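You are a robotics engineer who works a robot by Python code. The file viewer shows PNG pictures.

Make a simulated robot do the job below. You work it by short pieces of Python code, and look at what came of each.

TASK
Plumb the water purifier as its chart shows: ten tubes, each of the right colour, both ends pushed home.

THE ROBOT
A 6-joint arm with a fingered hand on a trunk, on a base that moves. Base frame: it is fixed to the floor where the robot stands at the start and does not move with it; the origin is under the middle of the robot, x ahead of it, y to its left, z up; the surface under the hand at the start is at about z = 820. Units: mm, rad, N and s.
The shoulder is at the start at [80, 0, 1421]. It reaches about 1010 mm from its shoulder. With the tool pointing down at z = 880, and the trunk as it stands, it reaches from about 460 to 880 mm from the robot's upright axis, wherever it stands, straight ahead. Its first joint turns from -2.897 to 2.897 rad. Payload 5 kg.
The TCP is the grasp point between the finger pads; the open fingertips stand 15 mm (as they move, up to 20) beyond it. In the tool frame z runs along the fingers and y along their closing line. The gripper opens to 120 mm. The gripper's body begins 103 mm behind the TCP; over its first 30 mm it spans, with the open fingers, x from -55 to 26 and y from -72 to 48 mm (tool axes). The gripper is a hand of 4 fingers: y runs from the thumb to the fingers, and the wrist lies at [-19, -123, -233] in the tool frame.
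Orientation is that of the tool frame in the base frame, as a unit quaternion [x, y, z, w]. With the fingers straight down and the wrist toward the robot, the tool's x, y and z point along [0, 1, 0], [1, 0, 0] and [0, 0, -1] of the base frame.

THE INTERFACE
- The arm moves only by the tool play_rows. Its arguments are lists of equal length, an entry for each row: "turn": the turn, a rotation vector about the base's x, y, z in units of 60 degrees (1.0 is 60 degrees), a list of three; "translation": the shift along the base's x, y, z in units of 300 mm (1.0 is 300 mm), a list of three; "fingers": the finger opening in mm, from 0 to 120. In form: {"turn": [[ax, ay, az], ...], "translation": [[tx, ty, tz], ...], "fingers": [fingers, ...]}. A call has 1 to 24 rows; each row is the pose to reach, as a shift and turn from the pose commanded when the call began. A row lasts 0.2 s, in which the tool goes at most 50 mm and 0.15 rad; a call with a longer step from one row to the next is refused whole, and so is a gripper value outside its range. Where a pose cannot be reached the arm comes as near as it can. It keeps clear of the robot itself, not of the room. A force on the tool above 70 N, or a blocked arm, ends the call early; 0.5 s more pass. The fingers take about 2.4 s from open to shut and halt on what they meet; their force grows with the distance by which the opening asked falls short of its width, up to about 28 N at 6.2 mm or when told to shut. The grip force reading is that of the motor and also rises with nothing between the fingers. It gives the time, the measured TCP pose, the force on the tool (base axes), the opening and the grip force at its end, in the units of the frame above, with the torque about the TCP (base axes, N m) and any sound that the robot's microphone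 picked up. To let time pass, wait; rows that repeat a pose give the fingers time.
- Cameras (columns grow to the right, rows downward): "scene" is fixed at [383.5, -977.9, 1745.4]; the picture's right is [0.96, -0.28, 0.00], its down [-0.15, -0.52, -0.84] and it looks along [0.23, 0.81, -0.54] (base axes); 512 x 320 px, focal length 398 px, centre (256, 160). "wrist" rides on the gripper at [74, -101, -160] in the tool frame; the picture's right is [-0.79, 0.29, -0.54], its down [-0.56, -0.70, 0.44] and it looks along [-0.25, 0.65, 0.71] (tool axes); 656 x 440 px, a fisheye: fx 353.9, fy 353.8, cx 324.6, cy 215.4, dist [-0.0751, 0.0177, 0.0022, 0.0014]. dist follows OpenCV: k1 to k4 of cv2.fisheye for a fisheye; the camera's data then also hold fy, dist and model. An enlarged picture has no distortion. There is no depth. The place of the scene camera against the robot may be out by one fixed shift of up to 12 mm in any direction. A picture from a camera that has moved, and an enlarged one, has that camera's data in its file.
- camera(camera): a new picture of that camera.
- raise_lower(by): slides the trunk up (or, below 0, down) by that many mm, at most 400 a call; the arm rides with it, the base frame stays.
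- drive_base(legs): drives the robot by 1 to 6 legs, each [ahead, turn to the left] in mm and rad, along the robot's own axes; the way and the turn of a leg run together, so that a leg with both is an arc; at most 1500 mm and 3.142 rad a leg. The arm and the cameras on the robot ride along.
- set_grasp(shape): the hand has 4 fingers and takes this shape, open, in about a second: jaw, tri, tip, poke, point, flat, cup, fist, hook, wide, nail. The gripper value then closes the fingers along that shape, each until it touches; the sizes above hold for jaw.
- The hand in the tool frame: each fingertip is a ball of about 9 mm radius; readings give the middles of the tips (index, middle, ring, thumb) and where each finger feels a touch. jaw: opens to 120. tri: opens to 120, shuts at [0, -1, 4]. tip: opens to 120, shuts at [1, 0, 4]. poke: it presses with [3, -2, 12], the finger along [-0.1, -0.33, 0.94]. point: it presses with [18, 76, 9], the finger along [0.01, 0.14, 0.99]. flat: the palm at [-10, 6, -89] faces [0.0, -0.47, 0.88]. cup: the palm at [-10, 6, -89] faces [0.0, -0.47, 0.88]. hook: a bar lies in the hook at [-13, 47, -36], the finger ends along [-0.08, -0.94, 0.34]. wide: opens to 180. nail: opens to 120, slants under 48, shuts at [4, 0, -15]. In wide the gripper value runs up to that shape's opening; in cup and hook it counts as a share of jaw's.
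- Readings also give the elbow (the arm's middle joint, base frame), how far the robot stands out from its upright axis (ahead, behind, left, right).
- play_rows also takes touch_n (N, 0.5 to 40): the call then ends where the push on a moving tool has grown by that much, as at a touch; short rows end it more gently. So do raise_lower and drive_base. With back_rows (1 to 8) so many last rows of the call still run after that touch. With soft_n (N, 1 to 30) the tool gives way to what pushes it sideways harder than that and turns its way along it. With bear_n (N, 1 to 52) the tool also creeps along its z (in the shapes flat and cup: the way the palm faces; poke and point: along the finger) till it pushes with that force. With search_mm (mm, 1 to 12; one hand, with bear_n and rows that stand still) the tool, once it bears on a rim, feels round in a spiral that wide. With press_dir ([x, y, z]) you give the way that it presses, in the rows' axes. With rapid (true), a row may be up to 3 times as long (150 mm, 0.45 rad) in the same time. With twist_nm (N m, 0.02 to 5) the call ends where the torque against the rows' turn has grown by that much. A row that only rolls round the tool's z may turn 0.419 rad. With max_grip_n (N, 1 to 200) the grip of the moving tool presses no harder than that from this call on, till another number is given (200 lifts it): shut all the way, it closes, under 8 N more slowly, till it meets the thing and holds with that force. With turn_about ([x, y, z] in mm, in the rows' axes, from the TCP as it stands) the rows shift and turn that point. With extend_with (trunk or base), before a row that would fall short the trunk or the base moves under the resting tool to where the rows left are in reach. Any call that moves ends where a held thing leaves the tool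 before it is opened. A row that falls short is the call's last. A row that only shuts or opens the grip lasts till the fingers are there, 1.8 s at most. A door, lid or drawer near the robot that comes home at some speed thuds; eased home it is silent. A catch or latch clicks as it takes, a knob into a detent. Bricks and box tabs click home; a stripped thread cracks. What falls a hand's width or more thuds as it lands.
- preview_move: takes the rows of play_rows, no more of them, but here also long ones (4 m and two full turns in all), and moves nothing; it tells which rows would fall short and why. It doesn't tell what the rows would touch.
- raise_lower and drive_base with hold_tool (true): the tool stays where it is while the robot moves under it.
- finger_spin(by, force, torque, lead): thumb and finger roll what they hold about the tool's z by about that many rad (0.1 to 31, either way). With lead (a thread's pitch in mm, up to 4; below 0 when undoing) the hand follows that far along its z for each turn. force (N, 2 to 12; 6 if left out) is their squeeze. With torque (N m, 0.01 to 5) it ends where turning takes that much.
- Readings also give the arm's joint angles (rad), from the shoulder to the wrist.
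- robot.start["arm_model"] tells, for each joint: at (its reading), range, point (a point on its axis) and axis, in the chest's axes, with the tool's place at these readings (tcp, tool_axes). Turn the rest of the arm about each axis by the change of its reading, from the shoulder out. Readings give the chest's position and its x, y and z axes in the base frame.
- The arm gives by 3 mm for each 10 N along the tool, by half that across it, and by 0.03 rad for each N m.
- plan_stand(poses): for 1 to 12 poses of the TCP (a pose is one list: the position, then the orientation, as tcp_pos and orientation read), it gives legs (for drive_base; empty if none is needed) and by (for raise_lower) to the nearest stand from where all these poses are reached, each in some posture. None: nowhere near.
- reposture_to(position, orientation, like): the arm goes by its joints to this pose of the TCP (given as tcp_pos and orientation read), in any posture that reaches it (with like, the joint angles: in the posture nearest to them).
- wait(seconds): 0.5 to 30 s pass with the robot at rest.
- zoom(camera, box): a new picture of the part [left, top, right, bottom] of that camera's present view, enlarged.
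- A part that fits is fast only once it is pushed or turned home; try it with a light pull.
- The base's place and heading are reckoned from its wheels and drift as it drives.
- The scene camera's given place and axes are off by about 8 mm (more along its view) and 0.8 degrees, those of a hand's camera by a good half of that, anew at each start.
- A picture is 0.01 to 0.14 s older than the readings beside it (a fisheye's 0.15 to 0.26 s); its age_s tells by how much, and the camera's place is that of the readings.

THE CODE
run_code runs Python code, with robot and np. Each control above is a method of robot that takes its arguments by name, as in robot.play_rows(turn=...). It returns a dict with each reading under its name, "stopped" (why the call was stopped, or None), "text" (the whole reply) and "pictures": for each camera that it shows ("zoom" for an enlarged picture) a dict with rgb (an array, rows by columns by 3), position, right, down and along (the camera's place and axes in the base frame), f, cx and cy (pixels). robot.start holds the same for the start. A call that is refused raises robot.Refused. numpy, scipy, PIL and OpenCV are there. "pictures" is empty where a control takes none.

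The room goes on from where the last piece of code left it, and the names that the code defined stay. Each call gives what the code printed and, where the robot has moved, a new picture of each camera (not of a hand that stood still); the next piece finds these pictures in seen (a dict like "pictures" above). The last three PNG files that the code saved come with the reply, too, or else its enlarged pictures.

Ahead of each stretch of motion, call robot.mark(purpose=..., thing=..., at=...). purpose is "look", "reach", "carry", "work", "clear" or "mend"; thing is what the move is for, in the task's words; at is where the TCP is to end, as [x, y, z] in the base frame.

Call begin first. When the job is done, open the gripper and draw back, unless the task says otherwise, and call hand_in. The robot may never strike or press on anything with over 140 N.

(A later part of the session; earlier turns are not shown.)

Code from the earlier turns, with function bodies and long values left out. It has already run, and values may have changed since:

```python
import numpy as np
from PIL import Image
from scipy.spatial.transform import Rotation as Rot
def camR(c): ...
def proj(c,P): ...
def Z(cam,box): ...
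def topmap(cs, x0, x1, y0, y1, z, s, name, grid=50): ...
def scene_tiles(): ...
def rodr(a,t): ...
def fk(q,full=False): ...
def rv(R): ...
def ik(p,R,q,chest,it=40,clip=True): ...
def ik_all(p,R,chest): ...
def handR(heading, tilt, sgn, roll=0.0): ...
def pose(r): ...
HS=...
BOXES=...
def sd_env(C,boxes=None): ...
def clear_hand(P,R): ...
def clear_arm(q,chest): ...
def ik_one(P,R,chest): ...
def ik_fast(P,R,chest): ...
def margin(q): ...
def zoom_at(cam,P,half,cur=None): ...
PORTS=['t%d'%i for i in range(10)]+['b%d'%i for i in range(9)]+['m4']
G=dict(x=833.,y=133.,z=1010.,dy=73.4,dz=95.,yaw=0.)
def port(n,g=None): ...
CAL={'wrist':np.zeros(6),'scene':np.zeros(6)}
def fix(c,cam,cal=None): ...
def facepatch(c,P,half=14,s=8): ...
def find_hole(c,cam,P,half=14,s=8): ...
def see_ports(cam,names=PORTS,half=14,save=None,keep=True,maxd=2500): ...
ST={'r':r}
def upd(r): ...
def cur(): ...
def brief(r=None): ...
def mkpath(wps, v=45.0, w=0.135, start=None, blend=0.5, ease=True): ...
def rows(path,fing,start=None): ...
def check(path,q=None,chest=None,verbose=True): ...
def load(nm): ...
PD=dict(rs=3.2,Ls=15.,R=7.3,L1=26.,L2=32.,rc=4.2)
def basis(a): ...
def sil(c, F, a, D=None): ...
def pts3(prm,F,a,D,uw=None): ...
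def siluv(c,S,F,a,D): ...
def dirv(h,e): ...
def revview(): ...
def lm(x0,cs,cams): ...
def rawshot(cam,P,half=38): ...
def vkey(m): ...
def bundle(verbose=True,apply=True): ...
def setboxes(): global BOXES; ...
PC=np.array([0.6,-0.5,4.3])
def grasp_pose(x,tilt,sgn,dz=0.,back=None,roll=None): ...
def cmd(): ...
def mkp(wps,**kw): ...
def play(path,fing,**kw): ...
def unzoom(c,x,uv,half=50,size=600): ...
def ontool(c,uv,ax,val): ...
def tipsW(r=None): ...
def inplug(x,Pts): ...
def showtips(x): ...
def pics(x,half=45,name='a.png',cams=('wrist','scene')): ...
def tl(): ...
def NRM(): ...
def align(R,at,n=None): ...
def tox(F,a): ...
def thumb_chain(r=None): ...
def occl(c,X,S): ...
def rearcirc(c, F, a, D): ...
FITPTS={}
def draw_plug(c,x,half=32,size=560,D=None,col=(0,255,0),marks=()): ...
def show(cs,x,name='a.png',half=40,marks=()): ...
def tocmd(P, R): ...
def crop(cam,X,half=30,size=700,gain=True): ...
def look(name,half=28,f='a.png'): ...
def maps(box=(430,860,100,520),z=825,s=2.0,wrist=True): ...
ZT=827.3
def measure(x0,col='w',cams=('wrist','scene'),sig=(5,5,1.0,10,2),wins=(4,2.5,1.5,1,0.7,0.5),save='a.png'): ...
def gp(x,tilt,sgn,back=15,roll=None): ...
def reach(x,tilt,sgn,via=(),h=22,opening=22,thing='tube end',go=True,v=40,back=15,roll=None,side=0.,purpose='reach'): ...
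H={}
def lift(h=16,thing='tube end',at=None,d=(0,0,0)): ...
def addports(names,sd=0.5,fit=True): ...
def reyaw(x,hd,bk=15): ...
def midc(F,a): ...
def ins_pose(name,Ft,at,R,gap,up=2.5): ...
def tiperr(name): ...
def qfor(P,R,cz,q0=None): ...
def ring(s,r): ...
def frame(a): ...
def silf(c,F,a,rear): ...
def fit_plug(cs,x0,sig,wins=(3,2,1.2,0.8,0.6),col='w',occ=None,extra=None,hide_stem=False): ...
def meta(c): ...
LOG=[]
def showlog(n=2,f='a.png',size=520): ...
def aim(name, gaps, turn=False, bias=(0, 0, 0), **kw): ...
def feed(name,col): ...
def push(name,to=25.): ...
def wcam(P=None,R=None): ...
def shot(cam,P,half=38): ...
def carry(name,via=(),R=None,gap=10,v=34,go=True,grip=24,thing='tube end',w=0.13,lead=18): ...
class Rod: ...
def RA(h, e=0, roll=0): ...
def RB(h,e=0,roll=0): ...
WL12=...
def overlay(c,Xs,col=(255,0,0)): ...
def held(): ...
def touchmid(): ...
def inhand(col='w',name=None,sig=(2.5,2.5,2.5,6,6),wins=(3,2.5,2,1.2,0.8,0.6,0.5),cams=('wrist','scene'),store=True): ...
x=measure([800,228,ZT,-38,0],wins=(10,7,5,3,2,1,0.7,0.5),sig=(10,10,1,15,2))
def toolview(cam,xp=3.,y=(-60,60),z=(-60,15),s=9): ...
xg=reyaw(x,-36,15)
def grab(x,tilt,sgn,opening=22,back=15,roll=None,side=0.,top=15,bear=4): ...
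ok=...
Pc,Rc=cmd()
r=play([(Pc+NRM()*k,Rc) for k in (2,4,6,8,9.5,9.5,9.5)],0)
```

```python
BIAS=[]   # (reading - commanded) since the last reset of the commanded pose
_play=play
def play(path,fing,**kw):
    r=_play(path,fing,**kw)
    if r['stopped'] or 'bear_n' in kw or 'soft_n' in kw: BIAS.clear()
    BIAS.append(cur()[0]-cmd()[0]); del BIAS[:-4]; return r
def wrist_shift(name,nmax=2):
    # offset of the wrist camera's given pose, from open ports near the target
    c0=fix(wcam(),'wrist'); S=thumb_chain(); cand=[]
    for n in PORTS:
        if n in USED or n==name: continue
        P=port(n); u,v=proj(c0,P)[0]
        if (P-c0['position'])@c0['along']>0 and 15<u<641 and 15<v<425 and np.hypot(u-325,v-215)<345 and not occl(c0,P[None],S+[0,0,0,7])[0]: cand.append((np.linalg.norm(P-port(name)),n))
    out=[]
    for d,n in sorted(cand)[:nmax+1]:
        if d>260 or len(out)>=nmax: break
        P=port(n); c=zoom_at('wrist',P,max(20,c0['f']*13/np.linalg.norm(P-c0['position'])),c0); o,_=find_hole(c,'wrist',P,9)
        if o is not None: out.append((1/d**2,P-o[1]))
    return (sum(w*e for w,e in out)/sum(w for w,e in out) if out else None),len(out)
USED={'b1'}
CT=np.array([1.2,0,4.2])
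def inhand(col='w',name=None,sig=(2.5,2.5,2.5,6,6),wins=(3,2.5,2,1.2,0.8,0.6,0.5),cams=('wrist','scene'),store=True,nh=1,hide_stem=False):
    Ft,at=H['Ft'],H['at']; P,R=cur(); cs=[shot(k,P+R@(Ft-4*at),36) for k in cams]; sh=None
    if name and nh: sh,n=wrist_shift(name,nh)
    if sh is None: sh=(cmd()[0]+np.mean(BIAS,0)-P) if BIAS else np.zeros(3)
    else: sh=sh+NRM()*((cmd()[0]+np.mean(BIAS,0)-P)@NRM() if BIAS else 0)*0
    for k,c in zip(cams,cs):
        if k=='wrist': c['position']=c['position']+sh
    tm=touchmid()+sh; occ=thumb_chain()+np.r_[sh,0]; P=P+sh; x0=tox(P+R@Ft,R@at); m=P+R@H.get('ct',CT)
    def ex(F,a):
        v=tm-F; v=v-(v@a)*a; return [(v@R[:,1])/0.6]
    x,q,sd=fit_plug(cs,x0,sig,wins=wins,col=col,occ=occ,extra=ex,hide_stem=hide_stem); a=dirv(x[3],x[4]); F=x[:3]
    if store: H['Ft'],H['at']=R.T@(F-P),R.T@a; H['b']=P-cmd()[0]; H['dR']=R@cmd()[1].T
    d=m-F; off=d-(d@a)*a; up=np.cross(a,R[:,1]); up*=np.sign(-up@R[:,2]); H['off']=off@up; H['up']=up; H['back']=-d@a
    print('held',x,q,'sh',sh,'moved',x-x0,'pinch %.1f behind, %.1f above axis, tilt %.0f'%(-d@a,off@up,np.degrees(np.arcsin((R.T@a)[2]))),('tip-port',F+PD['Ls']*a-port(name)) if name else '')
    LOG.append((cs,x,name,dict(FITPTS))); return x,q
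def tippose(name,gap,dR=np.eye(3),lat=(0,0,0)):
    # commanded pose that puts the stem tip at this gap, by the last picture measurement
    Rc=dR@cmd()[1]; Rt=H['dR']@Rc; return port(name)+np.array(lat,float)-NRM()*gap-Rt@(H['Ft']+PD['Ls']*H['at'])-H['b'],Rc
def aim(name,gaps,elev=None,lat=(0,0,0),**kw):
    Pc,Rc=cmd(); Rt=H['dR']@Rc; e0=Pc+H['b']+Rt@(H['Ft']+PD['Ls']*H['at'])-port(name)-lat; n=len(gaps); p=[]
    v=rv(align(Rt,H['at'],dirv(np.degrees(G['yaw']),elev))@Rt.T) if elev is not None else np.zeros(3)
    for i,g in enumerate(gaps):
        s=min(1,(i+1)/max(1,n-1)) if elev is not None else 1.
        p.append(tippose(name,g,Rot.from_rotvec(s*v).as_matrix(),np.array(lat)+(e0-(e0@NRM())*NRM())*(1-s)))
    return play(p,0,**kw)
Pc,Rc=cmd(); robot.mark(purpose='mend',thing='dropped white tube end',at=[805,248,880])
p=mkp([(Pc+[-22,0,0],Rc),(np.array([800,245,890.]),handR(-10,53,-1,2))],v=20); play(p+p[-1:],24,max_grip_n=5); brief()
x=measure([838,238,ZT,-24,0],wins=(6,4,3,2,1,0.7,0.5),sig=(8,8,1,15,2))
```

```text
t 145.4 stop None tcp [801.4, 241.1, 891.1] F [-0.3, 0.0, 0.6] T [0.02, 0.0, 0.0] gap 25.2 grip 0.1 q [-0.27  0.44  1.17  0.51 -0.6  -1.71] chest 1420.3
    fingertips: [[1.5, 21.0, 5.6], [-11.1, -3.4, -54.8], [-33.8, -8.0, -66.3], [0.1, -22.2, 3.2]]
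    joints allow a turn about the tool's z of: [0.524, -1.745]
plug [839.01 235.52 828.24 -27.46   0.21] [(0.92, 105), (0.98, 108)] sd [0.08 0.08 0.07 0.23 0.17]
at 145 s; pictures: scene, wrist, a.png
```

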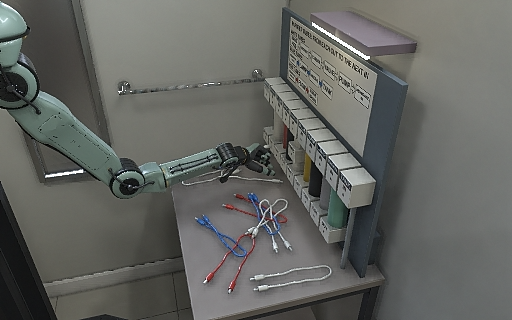

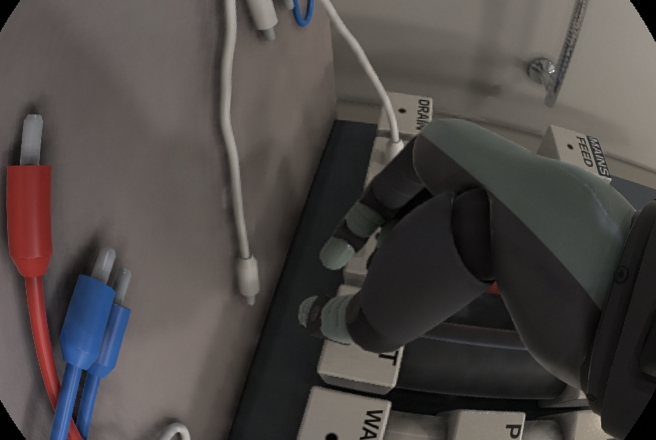

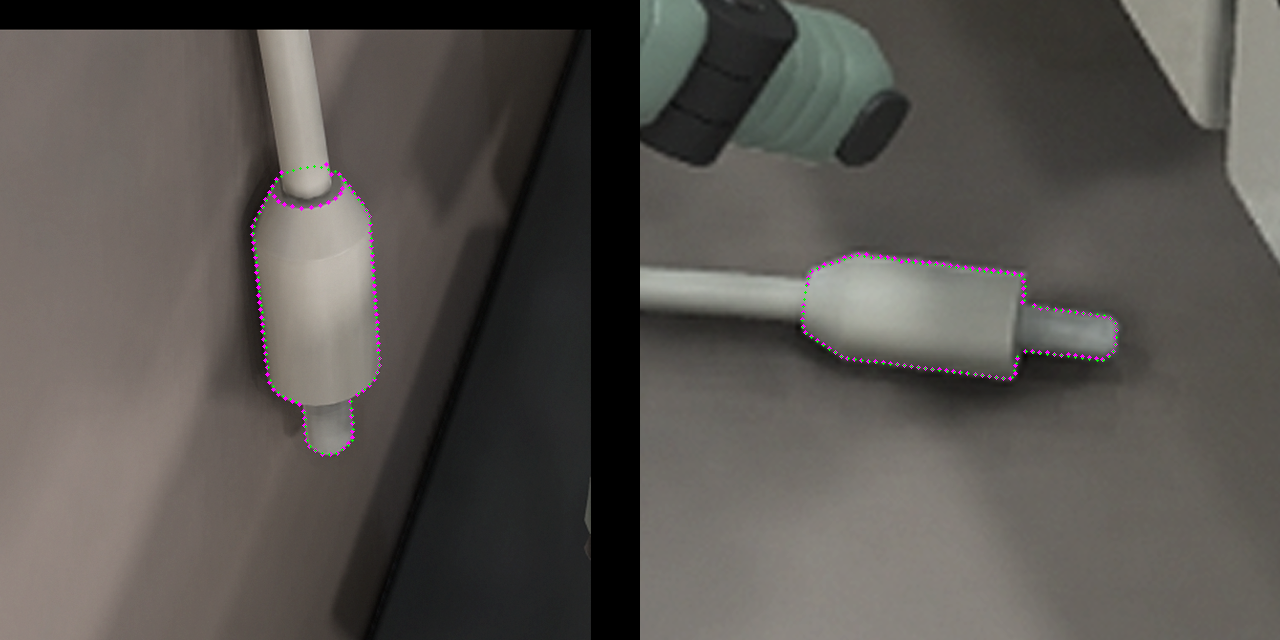

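```python
def bias(): return np.mean(BIAS,0) if BIAS else np.zeros(3)
def gp(x,tilt,sgn,back=15,roll=None):
    P,R=grasp_pose(x,tilt,sgn,back=back,roll=(2. if sgn<0 else -2.) if roll is None else roll); return P-bias(),R
xg=reyaw(x,-19,16); xg[4]=0; xg[2]=827.8
reach(xg,55,-1,opening=24,h=16,back=16,thing='dropped white tube end',purpose='mend',v=25)
ok=grab(xg,55,-1,opening=24,top=11,back=16)
x1,_=inhand(store=True)
r=play([cmd()]*3,0,bear_n=20,press_dir=[0,0,-1]); print(r['tcp_pos'],r['mean force']); tl()
x2,_=inhand(store=True); showlog(2)
```

```text
rows 5 bad [] margin 0.86 jump 0.15 |q6|min 0.30 hand 11 (3, 8) arm 116 qend [-0.34  0.51  0.9   0.27 -0.3  -1.44]
t 147.4 stop None tcp [823.7, 245.2, 842.2] F [0.3, 0.7, 0.0] T [-0.01, 0.02, 0.03] gap 25.2 grip 0.0 q [-0.33  0.52  0.88  0.28 -0.29 -1.46] chest 1420.1
    fingertips: [[1.5, 21.0, 5.6], [-11.1, -3.4, -54.8], [-33.8, -8.0, -66.3], [0.1, -22.2, 3.2]]
    joints allow a turn about the tool's z of: [0.175, -1.047]
  tips (fwd,left,up) [-14.08  22.94  10.6  -15.23 -20.31  11.82] touch [None, None]
down stopped in row 7: [823.7, 245.7, 832.8] [-0.1, 0.7, 1.1]
  tips (fwd,left,up) [-14.22  23.41   1.16 -14.67 -19.48   3.53] touch [None, array([ -8.14, -23.26,  -7.84])]
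  tips (fwd,left,up) [-15.12  15.8    1.27 -15.87 -13.57   2.95] touch [array([-13.93,  11.46,  -1.02]), array([-15.9 ,  -6.47,   2.95])]
   idx [2.2, 14.4, 6.1] thb [0.5, -14.9, 4.0] touch [3.3, 10.0, 8.3] [0.7, -7.8, 4.1] gap 6.6 grip 5.9
pinch [-15.68   0.83   3.15]
held [841.18 240.17 826.6  -20.57  -1.33] [(0.82, 51), (1.0, 66)] sh [0. 0. 0.] moved [ 0.96  1.71 -0.7  -1.57 -1.33] pinch 16.5 behind, 3.6 above axis, tilt 57 
[822.7, 245.1, 833.3] [-3.46, 0.06, 13.4]
   idx [2.2, 14.7, 5.3] thb [-1.3, -15.2, 3.5] touch [3.9, 14.0, 13.3] [0.7, -8.1, 5.6] gap 6.3 grip 5.2
held [842.1  241.63 825.84 -17.15  -2.94] [(0.47, 55), (1.0, 63)] sh [0. 0. 0.] moved [ 0.61  1.28 -0.4   3.36 -2.25] pinch 16.9 behind, 3.4 above axis, tilt 59
at 152 s; pictures: scene, wrist, a.png
```

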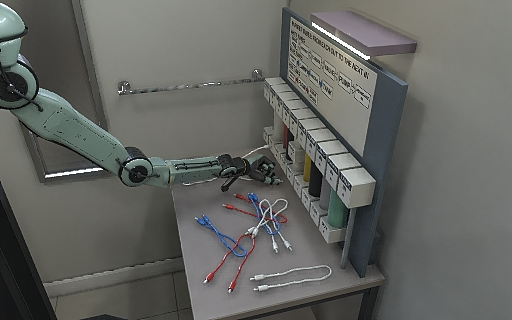

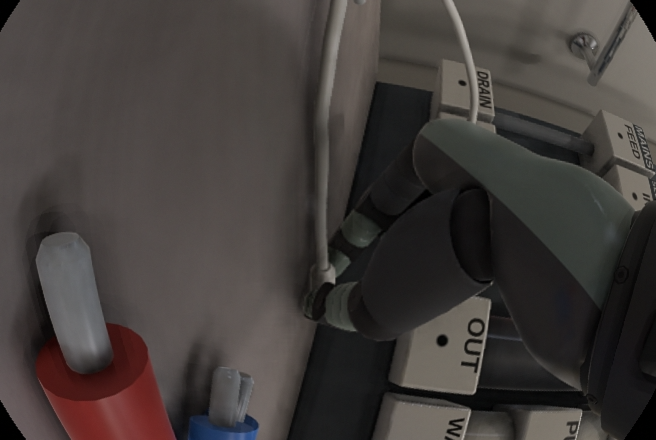

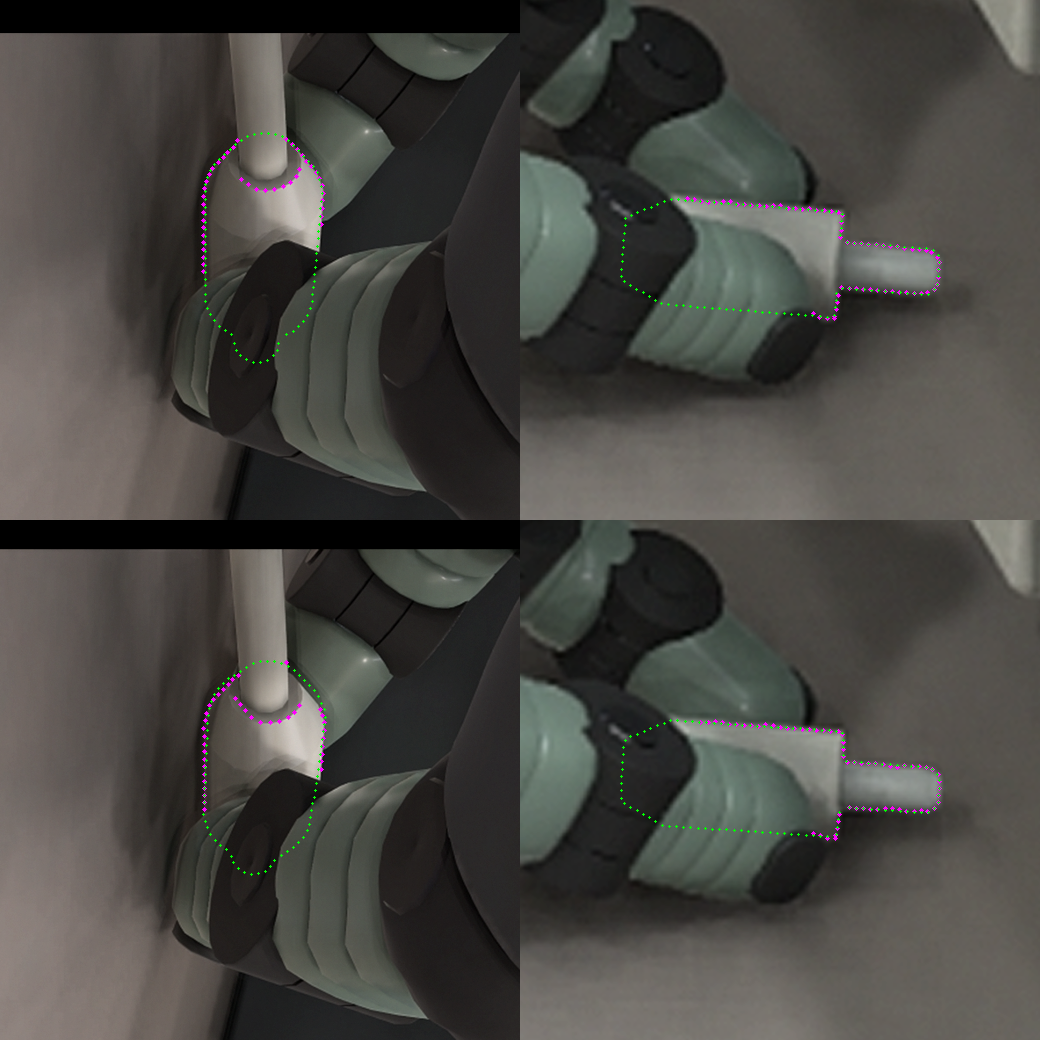

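```python
def play(path,fing,**kw):
    r=_play(path,fing,**kw)
    if r['stopped'] or 'bear_n' in kw or 'soft_n' in kw: BIAS.clear()
    elif np.linalg.norm(r['wrist_force'])<2.2: BIAS.append(cur()[0]-cmd()[0]); del BIAS[:-3]
    return r
def carry(name,via=(),R=None,gap=8,v=34,go=True,grip=20,thing='tube end',w=0.13,lead=18,up=0.,purpose='carry'):
    Pi,Ri=ins_pose(name,H['Ft'],H['at'],R if R is not None else cur()[1],gap,up=up); Pi=Pi-bias()
    p=mkp(list(via)+[(Pi-NRM()*lead,Ri),(Pi,Ri,0.5)],v=v,w=w); ck=check(p)
    if go and ck['ok']:
        robot.mark(purpose=purpose,thing=thing,at=Pi.round().tolist())
        r=play(p+p[-1:]*2,0,max_grip_n=grip); print(' carried',r['time'],r['stopped'],tiperr(name)); tl(); return not r['stopped']
    return False
H['Ft'],H['at']=cur()[1].T@(np.array([841.3,240.4,827.2])-cur()[0]),cur()[1].T@dirv(-19.5,0)
BIAS.clear(); Pc,Rc=cmd(); robot.mark(purpose='mend',thing='white tube end',at=[800,300,915])
play([(Pc+[0,0,5],Rc),(Pc+[-2,0,11],Rc),(Pc+[-8,2,20],Rc),(Pc+[-14,4,26],Rc)],0,max_grip_n=12); tl(); print(bias())
ok=carry('b2',R=handR(0,55,-1,2),thing='white tube end to a loose rest in FLOW OUT',grip=18,v=20,w=0.06,up=-1,purpose='mend')
if ok:
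    inhand('w','b2')
    r=aim('b2',(6,4.5,3,3),elev=-2,lat=(0,0,0.3)); 
    xh,q=inhand('w','b2'); showlog(2)
```

```text
idx [2.2, 14.7, 5.3] thb [-1.3, -15.2, 3.5] touch [1.3, 7.4, 5.1] [1.6, -8.1, 4.7] gap 7.0 grip 5.2
[ -1.4  -0.2 -13.9]
rows 10 bad [] margin 1.00 jump 0.10 |q6|min 0.36 hand 25 (0, 8) arm 129 qend [-0.3   0.51  1.14  0.68 -0.71 -1.92]
 carried 156.6 None [-6.07  0.2   0.09]
   idx [2.1, 13.3, 4.9] thb [-1.3, -15.2, 3.5] touch [3.7, 7.0, 5.6] [1.4, -8.1, 4.7] gap 7.5 grip 8.1
held [825.39 300.65 910.89  -0.01   0.15] [(0.75, 57), (0.92, 37)] sh [ 0.   -0.37  1.19] moved [-1.2  -1.32 -0.96 -0.33  1.96] pinch 15.0 behind, 4.3 above axis, tilt 54 ('tip-port', array([-7.26, -1.57,  0.79]))
held [830.26 301.51 910.81   1.49  -1.92] [(0.67, 48), (0.79, 42)] sh [ 0.   -0.5   0.77] moved [ 1.76 -0.56  0.07  1.59 -0.03] pinch 16.7 behind, 4.2 above axis, tilt 54 ('tip-port', array([-2.4 , -0.35,  0.21]))
at 158 s; pictures: scene, wrist, a.png
```

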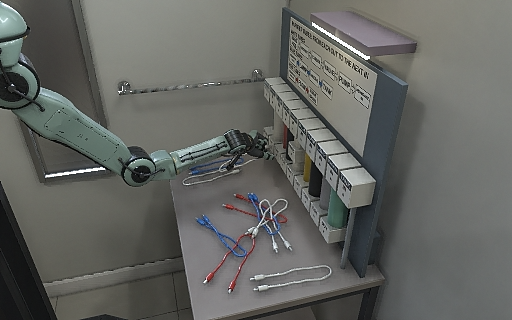

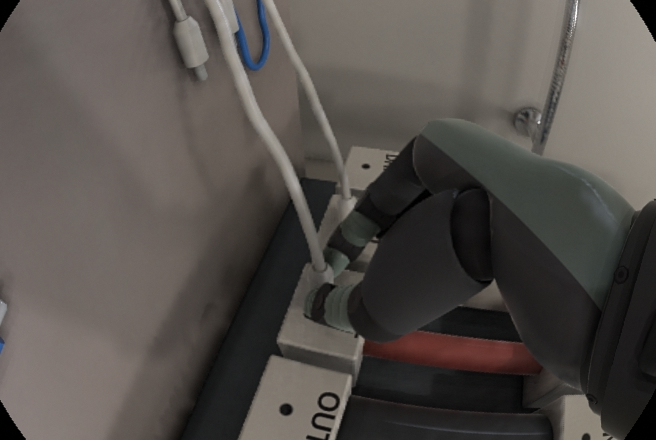

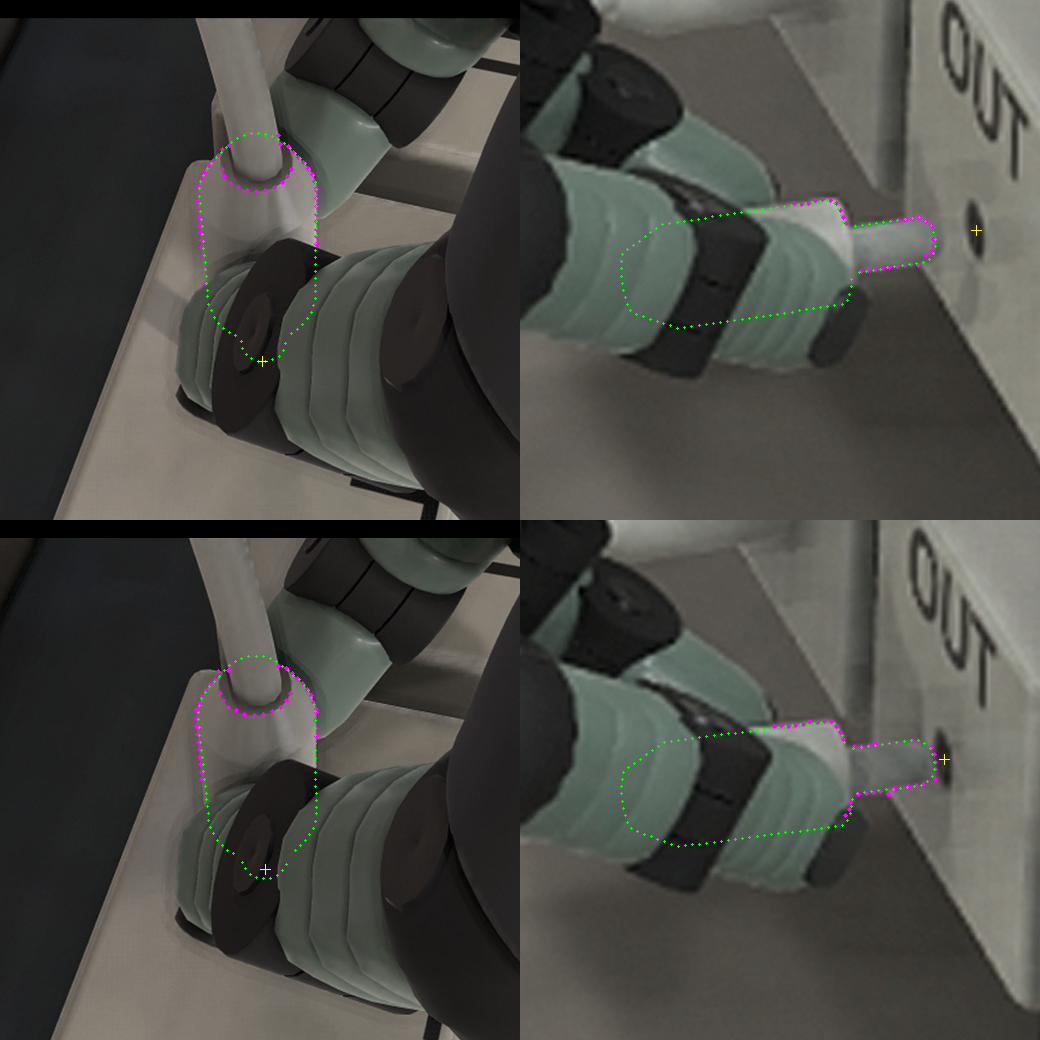

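```python
r=aim('b2',(1,-0.5,-2,-3.5,-5,-7,-9,-10.5,-10.5,-10.5),lat=(0,0,0.4)); print(r['stopped'],r.get('mean force'),tiperr('b2')); tl()
if held(): inhand('w','b2',store=False,hide_stem=True,nh=0); showlog(1)
look('b2',f='b.png')
```

```text
None [-4.69, 1.32, -1.05] [ 6.46 -0.51 -2.31]
   idx [1.6, 11.6, 4.9] thb [-1.6, -13.8, 2.9] touch [2.6, 7.2, 5.8] [1.2, -7.7, 4.2] gap 8.4 grip 18.3
held [841.8  302.73 912.19   3.16  -5.79] [(0.85, 46), (0.36, 11)] sh [4.1  0.9  1.46] moved [-1.43  0.5   2.37  1.61 -3.62] pinch 15.3 behind, 0.9 above axis, tilt 58 ('tip-port', array([9.05, 1.27, 0.66]))
at 161 s; pictures: scene, wrist, a.png, b.png
```

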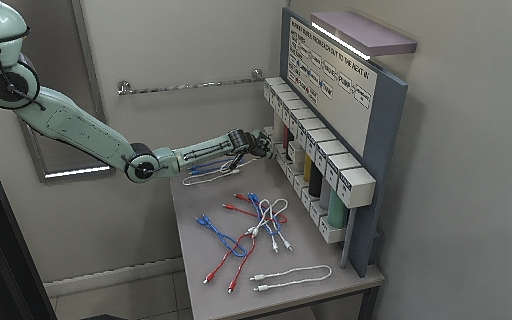

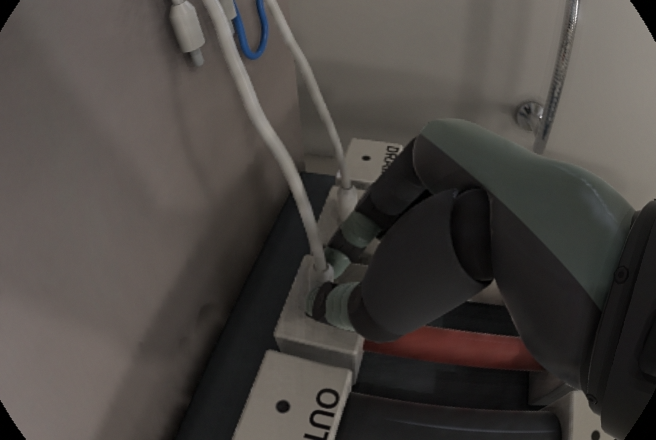

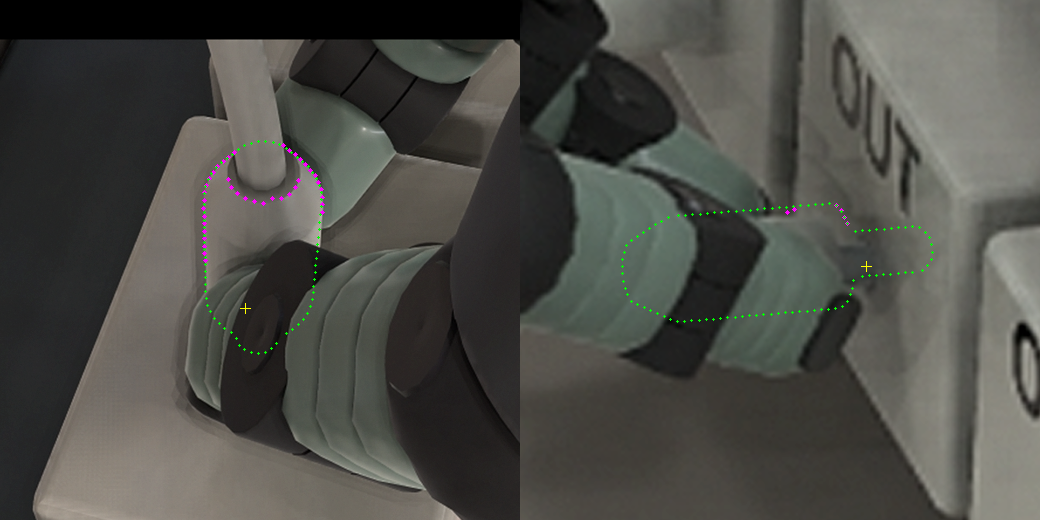

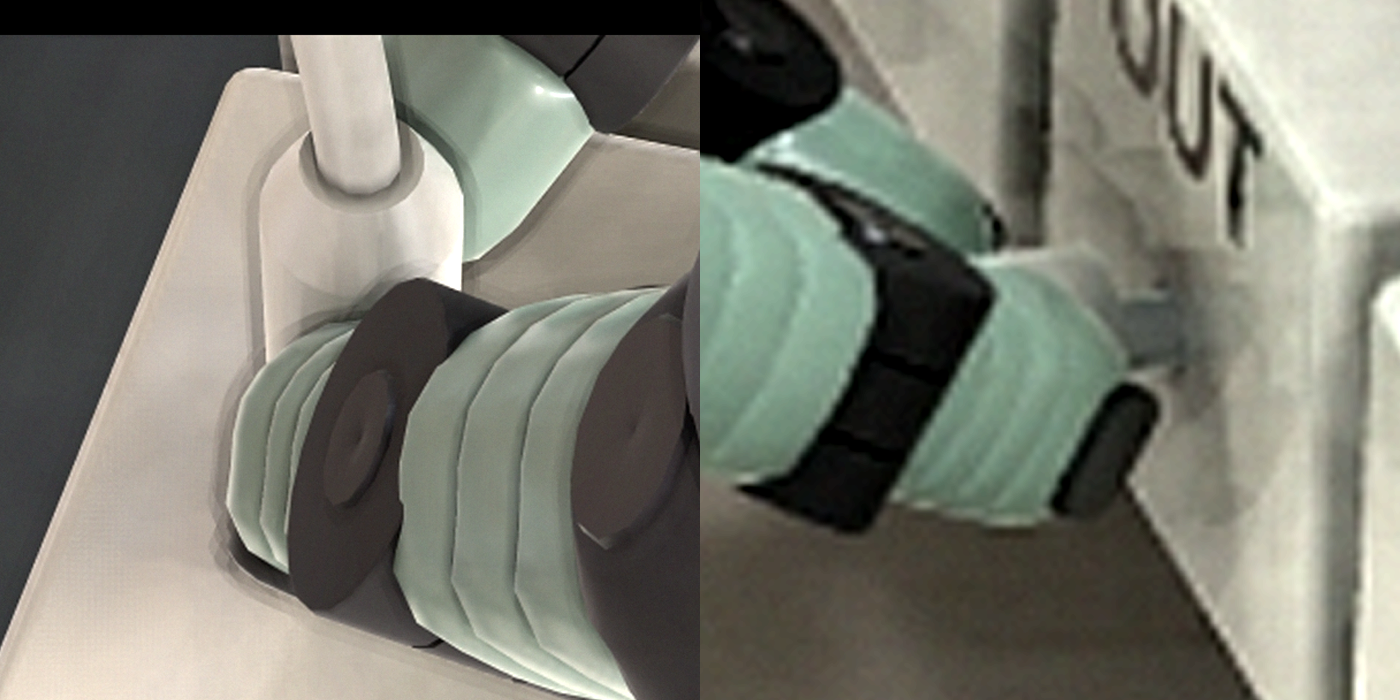

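```python
import inspect
print(cur(), cmd(), H)
```

```text
(array([820. , 301.5, 916.7]), array([[-0.62, -0.01,  0.79],
       [ 0.01,  1.  ,  0.02],
       [-0.79,  0.02, -0.62]])) (array([824.54, 302.36, 931.61]), array([[-0.6 , -0.02,  0.8 ],
       [ 0.02,  1.  ,  0.04],
       [-0.8 ,  0.04, -0.6 ]])) {'Ft': array([-5.25, -0.6 , 20.19]), 'at': array([-0.59,  0.01,  0.81]), 'sgn': -1, 'b': array([ -0.54,  -0.26, -12.35]), 'dR': array([[ 1.  ,  0.  ,  0.01],
       [-0.  ,  1.  ,  0.02],
       [-0.01, -0.02,  1.  ]]), 'off': np.float64(0.8801164113955167), 'up': array([ 0.1 , -0.02,  0.99]), 'back': np.float64(15.291155101520813)}
at 161 s; pictures: none, as the robot has not moved
```

```python
s=robot.camera(camera='scene'); w=robot.camera(camera='wrist')
Image.fromarray(Z('scene',[150,20,450,220])['rgb']).save('a.png')
Image.fromarray(w['pictures']['wrist']['rgb']).save('b.png')
print(w['text'][:1500]); print(ST['r']['text'])
print(PC,CT,PD,ZT,BIAS,G)
```

```text
taken
time: 160.2
tcp_pos: [820.0, 301.5, 916.7]
orientation: [-0.002, 0.899, 0.012, 0.437]
wrist_force: [-3.8, -0.2, -2.0]
mean force: [-4.69, 1.32, -1.05]
ft_torque: [0.01, 0.05, 0.03]
finger_gap: 8.4
grasp_force: 18.3
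shape: tip
fingertips: [[1.6, 11.6, 4.9], [-10.9, -2.8, -69.6], [-32.8, -5.0, -77.3], [-1.6, -13.8, 2.9]]
touch: [[2.6, 7.2, 5.8], -, -, [1.2, -7.7, 4.2]]
joint angles: [-0.293, 0.586, 0.0, 1.016, 0.686, -0.71, -1.922]
elbow: [324.5, 75.8, 1100.3]
joints allow a turn about the tool's z of: [0.698, -1.396]
trunk travel left (down, up): [-700.0, 140.0]
robot x, y, heading: [0.0, -2.3, -0.003]
stands out: [842.0, 296.0, 352.0, 338.0]
chest position: [0.1, -0.3, 1421.0]
chest axes: [[1.0, 0.0001, 0.0003], [-0.0001, 1.0, -0.0004], [-0.0003, 0.0004, 1.0]]
[ 0.6 -0.5  4.3] [1.2 0.  4.2] {'rs': 3.15, 'Ls': 13.8, 'R': 7.28, 'L1': 23.7, 'L2': 29.7, 'rc': 4.35} 827.3 [array([ -1.4,  -0.2, -13.9]), array([  0.63,   0.08, -13.32]), array([ -0.54,   0.23, -13.12])] {'x': 847.0893224116985, 'y': 148.23633514859586, 'z': 1010.1199345055543, 'dy': 76.992064460077, 'dz': 99.98447021022633, 'yaw': 0.004149071114143164}
at 161 s; pictures: a.png, b.png
```

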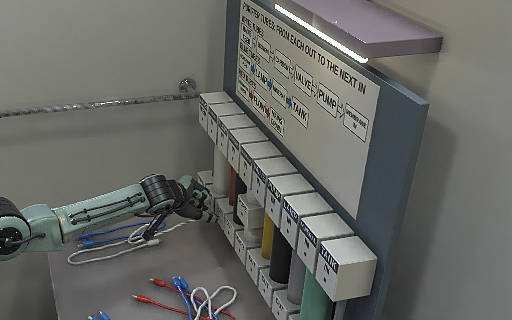

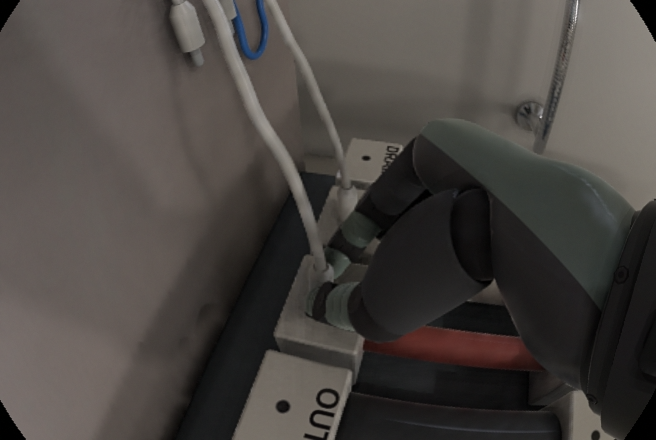

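```python
x,q=inhand('w','b2',store=False,hide_stem=True); showlog(1)
print(HS); print(BOXES)
Image.fromarray(s['pictures']['scene']['rgb']).resize((1024,640),Image.BICUBIC).save('b.png')
```

```text
held [838.54 302.3  911.15   3.54  -4.1 ] [(0.76, 46), (0.64, 14)] sh [ 0.   -0.22  0.09] moved [-0.58  1.19  2.71  1.99 -1.92] pinch 16.1 behind, 0.9 above axis, tilt 56 ('tip-port', array([5.83, 0.93, 0.03]))
[[   3.   35.  -15.   11.]
 [   6.   45.  -45.   12.]
 [  10.   35.  -95.   15.]
 [   0.  -38.  -22.   12.]
 [   0.  -45.  -65.   16.]
 [   0.  -35. -100.   25.]
 [ -14.   42.  -30.   11.]
 [ -12.   12.  -33.   11.]
 [ -42.   30.  -36.   12.]
 [ -36.   -2.  -45.   12.]
 [ -45.   30.  -95.   15.]
 [ -15.   10. -110.   40.]
 [ -15.  -35. -130.   42.]
 [ -19.  -70. -165.   45.]
 [ -19.  -95. -195.   45.]
 [ -19. -123. -233.   62.]
 [  78. -113. -168.   24.]]
[([420, -305, 780], [960, 525, 820]), ([847.0893224116985, np.float64(-273.72067365077555), 1092.1044047157807], [922.0893224116985, np.float64(493.20194218809297), 1168.1044047157807]), ([847.0893224116985, np.float64(-196.72927189090126), 892.1354642953279], [922.0893224116985, np.float64(493.20194218809297), 946.1354642953279]), ([847.0893224116985, 111.23633514859586, 992.1199345055543], [922.0893224116985, 185.23633514859586, 1046.1199345055543]), ([855.0893224116985, np.float64(-196.72927189090126), 910.1354642953279], [922.0893224116985, np.float64(493.20194218809297), 1110.1044047157807]), ([912.0893224116985, -300, 820], [957.0893224116985, 510, 1480])]
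at 161 s; pictures: a.png, b.png
```

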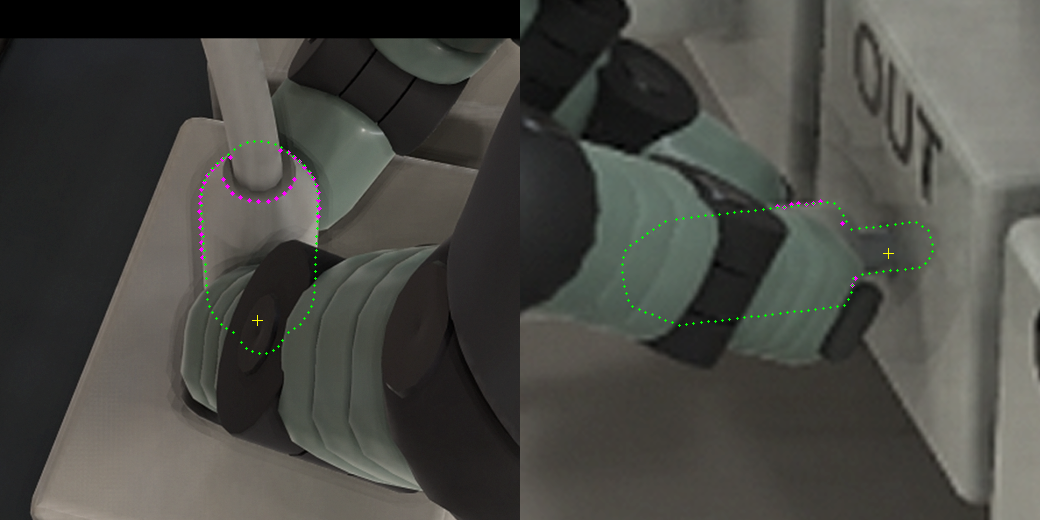

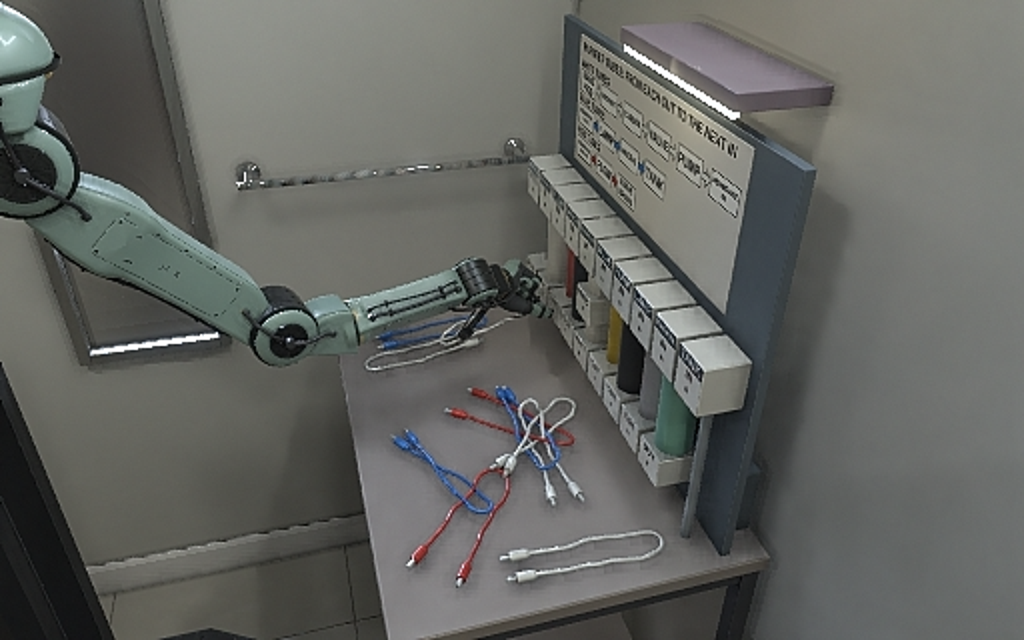

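```python
Pc,Rc=cmd()
robot.mark(purpose='mend',thing='white tube end: ease the push before re-seating the pinch',at=[818,302,917])
r=play([(Pc-NRM()*d,Rc) for d in (2,4,5,5,5,5,5)],0); brief()
x,q=inhand('w','b2',store=False,hide_stem=True); showlog(1)
```

```text
t 162.0 stop None tcp [820.1, 301.6, 918.0] F [3.1, 0.6, -2.0] T [0.0, 0.01, 0.01] gap 8.4 grip 18.4 q [-0.3   0.58  1.03  0.68 -0.71 -1.92] chest 1421.3
    mean force: [2.58, 1.03, -1.81]
    fingertips: [[1.6, 11.6, 4.9], [-10.9, -2.8, -69.6], [-32.8, -5.0, -77.3], [-1.6, -13.8, 2.9]]
    touch: [[2.1, 6.7, 4.8], -, -, [0.3, -7.0, 3.7]]
    joints allow a turn about the tool's z of: [0.873, -1.571]
held [838.4  302.1  910.37   4.35  -4.37] [(0.84, 49), (0.22, 9)] sh [0.   0.19 0.82] moved [-0.86  0.5  -0.2   2.91 -2.45] pinch 16.0 behind, 3.7 above axis, tilt 56 ('tip-port', array([ 5.67,  0.92, -0.82]))
at 162 s; pictures: scene, wrist, a.png
```

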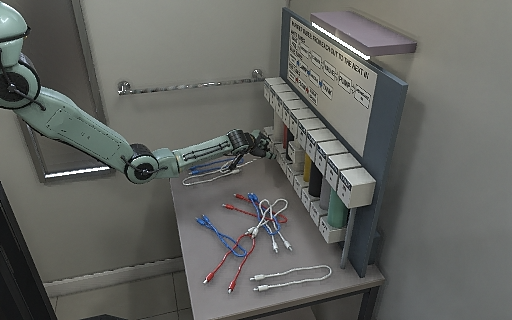

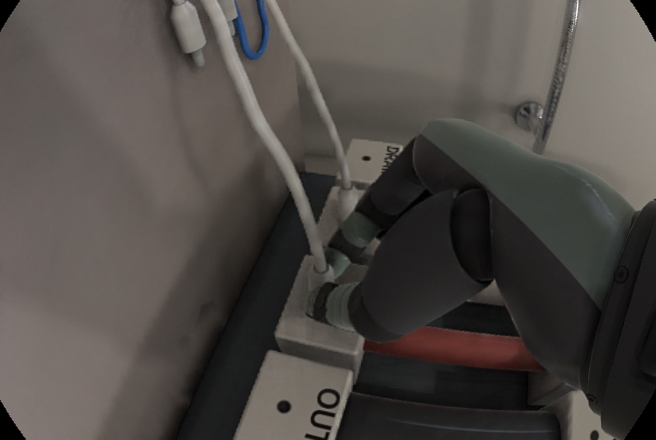

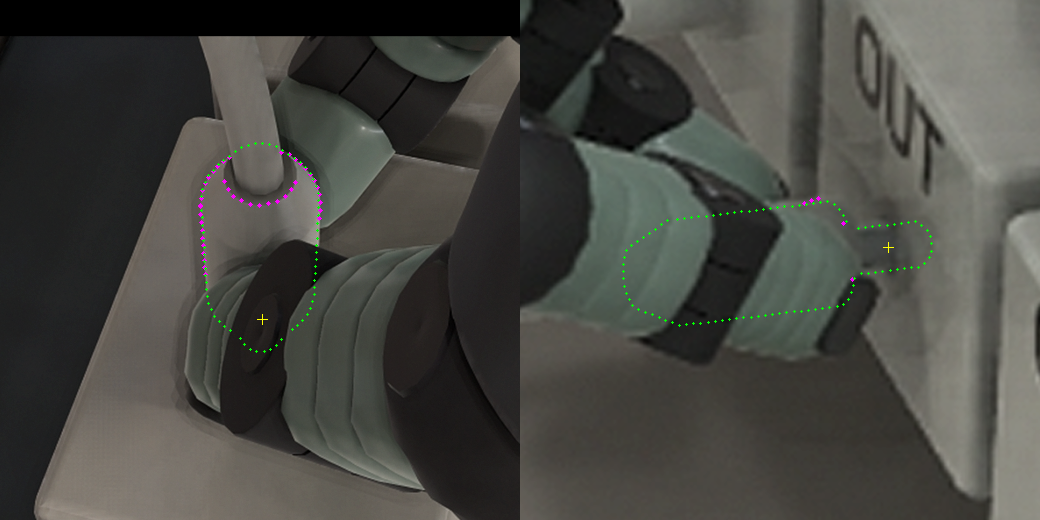

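```python
def camtool(c,r):
    P,R=pose(r); Rc=camR(c); U,_,Vt=np.linalg.svd(Rc); Rc=U@Vt
    return R.T@(np.array(c['position'])-P), R.T@Rc
a=camtool(robot.start['pictures']['wrist'],robot.start); b=camtool(seen['wrist'],ST['r']); c=camtool(wcam(),ST['r'])
np.set_printoptions(precision=3,suppress=True)
print(a,b,c,sep='\n')
np.set_printoptions(precision=2,suppress=True)
Pc,Rc=cmd()
robot.mark(purpose='mend',thing='white tube end: re-seat the pinch',at=[819,302,913])
r=play([(Pc+NRM()*1.5,Rc)]*4,[0,20,20,20]); brief()
look('b2',f='a.png')
```

```text
(array([  74.9,  -98.9, -160.6]), array([[-0.789, -0.56 , -0.252],
       [ 0.289, -0.7  ,  0.653],
       [-0.542,  0.442,  0.714]]))
(array([  73.608, -101.539, -157.463]), array([[-0.789, -0.561, -0.25 ],
       [ 0.291, -0.699,  0.653],
       [-0.541,  0.443,  0.715]]))
(array([  74.9,  -98.9, -160.6]), array([[-0.789, -0.56 , -0.252],
       [ 0.289, -0.7  ,  0.653],
       [-0.542,  0.442,  0.714]]))
t 164.1 stop None tcp [821.6, 303.8, 917.8] F [-0.9, 0.6, -0.3] T [-0.04, 0.01, -0.02] gap 20.5 grip 0.1 q [-0.3   0.58  1.02  0.68 -0.71 -1.92] chest 1420.5
    mean force: [0.09, 0.24, -0.07]
    fingertips: [[0.8, 19.4, 4.6], [-10.9, -3.4, -56.9], [-32.8, -8.4, -66.0], [-0.2, -19.6, 4.2]]
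    joints allow a turn about the tool's z of: [0.873, -1.396]
at 164 s; pictures: scene, wrist, a.png
```

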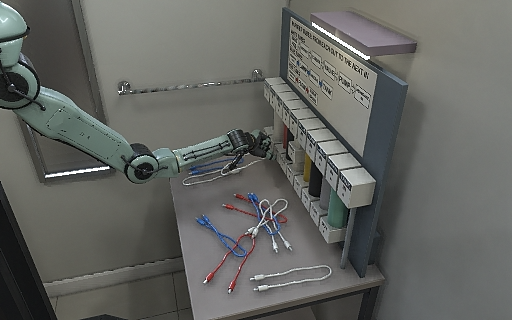

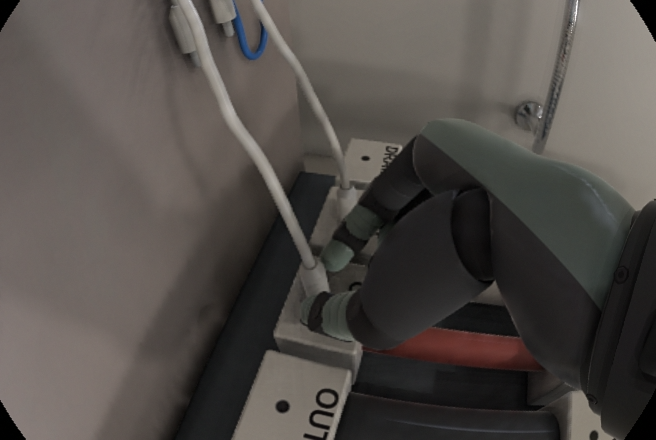

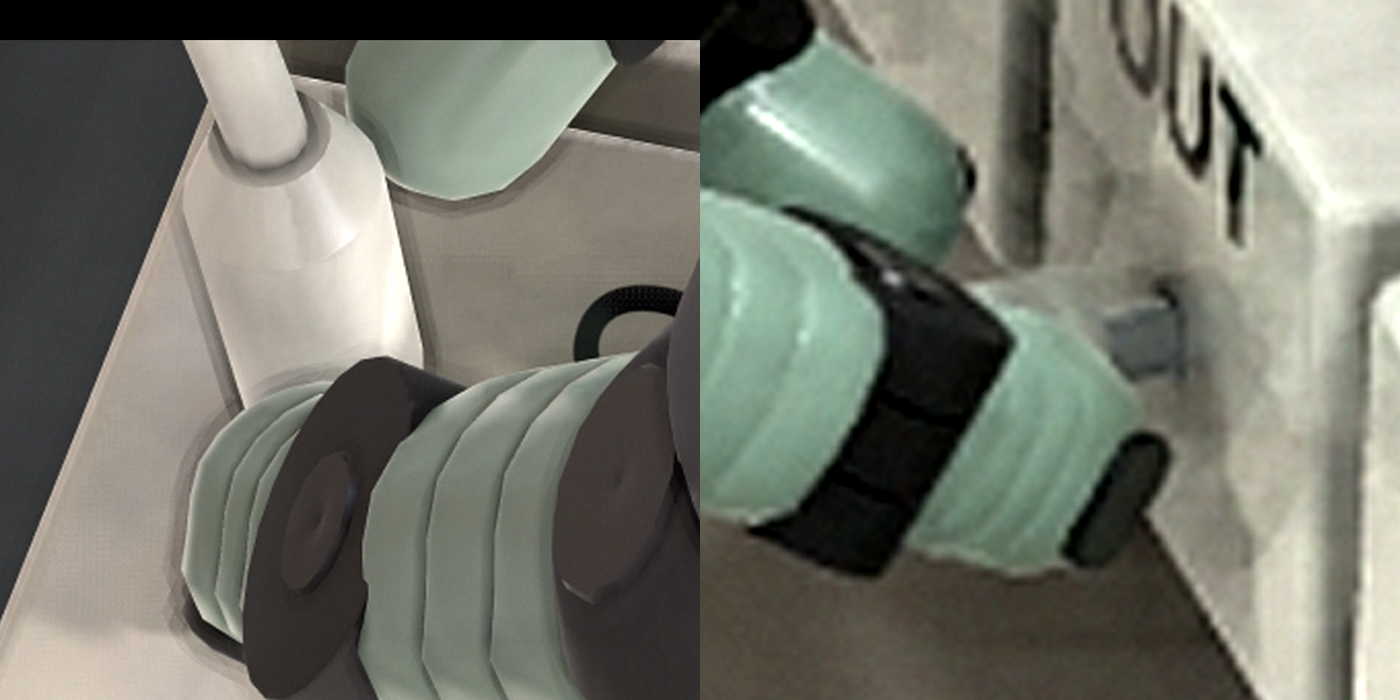

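```python
w=robot.camera(camera='wrist')['pictures']['wrist']; z=Z('wrist',[280,240,360,320])
print(camR(w)-camR(z), w['position'], z['position'], z['cx'],z['cy'],z['f'], camtool(w,ST['r']))
CAMT=np.array([74.,-101,-160])
M=(a[1]+b[1]+camtool(w,ST['r'])[1])/3; U_,_,Vt=np.linalg.svd(M); CAMR=U_@Vt
WCT=(CAMT,CAMR); print(CAL)
def Z(cam,box):
    c=robot.zoom(camera=cam,box=[int(b) for b in box])['pictures']['zoom']
    if cam=='wrist':
        P,R=cur(); c=dict(c); c['position']=P+R@CAMT; c['right'],c['down'],c['along']=(R@CAMR).T
    return c
```

```text
[[0. 0. 0.]
 [0. 0. 0.]
 [0. 0. 0.]] [651.9 198.4 955.4] [651.9 198.4 955.4] 361.7 -135.2 2447.2 (array([  74.08, -102.5 , -159.14]), array([[-0.79, -0.56, -0.25],
       [ 0.29, -0.7 ,  0.65],
       [-0.54,  0.44,  0.72]]))
{'wrist': array([-3.9 ,  4.48, -5.72,  0.01,  0.  , -0.  ]), 'scene': array([  9.81,  -8.36, -14.39,  -0.  ,  -0.  ,  -0.01])}
at 164 s; pictures: 628_zoom.png
```

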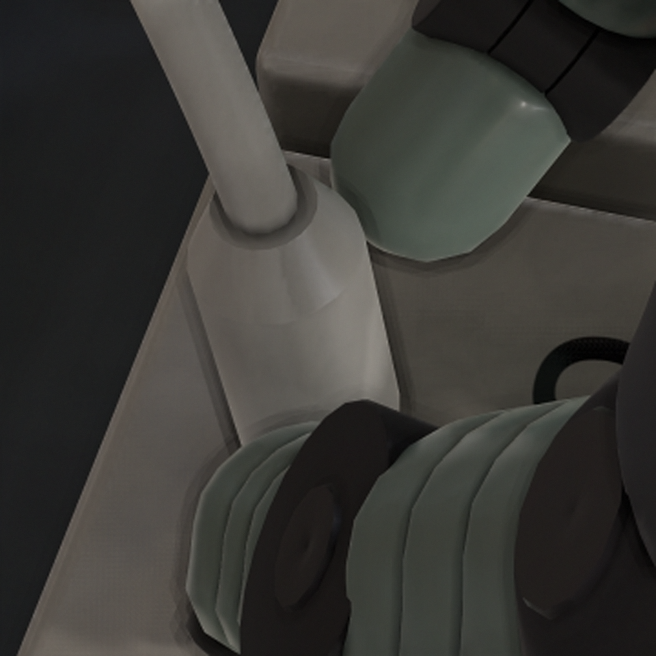

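```python
def inport(name,col,x0,sig=(3,3,3,8,8),hide_stem=True,cams=('wrist','scene'),nh=2,save='a.png'):
    x0=np.array(x0,float); C=x0[:3]-8*dirv(x0[3],x0[4]); cs=[shot(k,C,36) for k in cams]; sh,n=wrist_shift(name,nh); sh=np.zeros(3) if sh is None else sh
    for k,c in zip(cams,cs):
        if k=='wrist': c['position']=c['position']+sh
    def ex(F,a):
        v=port(name)-F; v=v-(v@a)*a; return [v[1]/0.4,v[2]/0.4]
    x,q,sd=fit_plug(cs,x0,sig,wins=(4,3,2,1.2,0.8,0.6,0.5),col=col,occ=thumb_chain()+np.r_[sh,0],extra=ex,hide_stem=hide_stem)
    a=dirv(x[3],x[4]); print('inport',x,q,'sd',sd,'sh',sh,'depth %.1f'%(PD['Ls']-(port(name)-x[:3])@a))
    if save: Image.fromarray(np.hstack([draw_plug(c,x,half=36,size=600,marks=[port(name)]+list(tipsW()+sh)) for c in cs])).save(save)
    return x,sh
x,sh=inport('b2','w',tox(port('b2')-8.5*dirv(0,12),dirv(0,12)))
print(inplug(x,tipsW()+sh), cur()[0]+sh-cmd()[0])
```

```text
inport [833.89 300.85 909.37   5.19   2.61] [(0.72, 65), (0.6, 5)] sd [0.33 0.26 0.15 0.47 0.35] sh [ 0.   -2.4   0.63] depth 1.1
[[ -7.26  20.82   6.33]
 [-10.   -18.09   6.68]] [  0.56  -0.95 -13.18]
at 164 s; pictures: a.png
```

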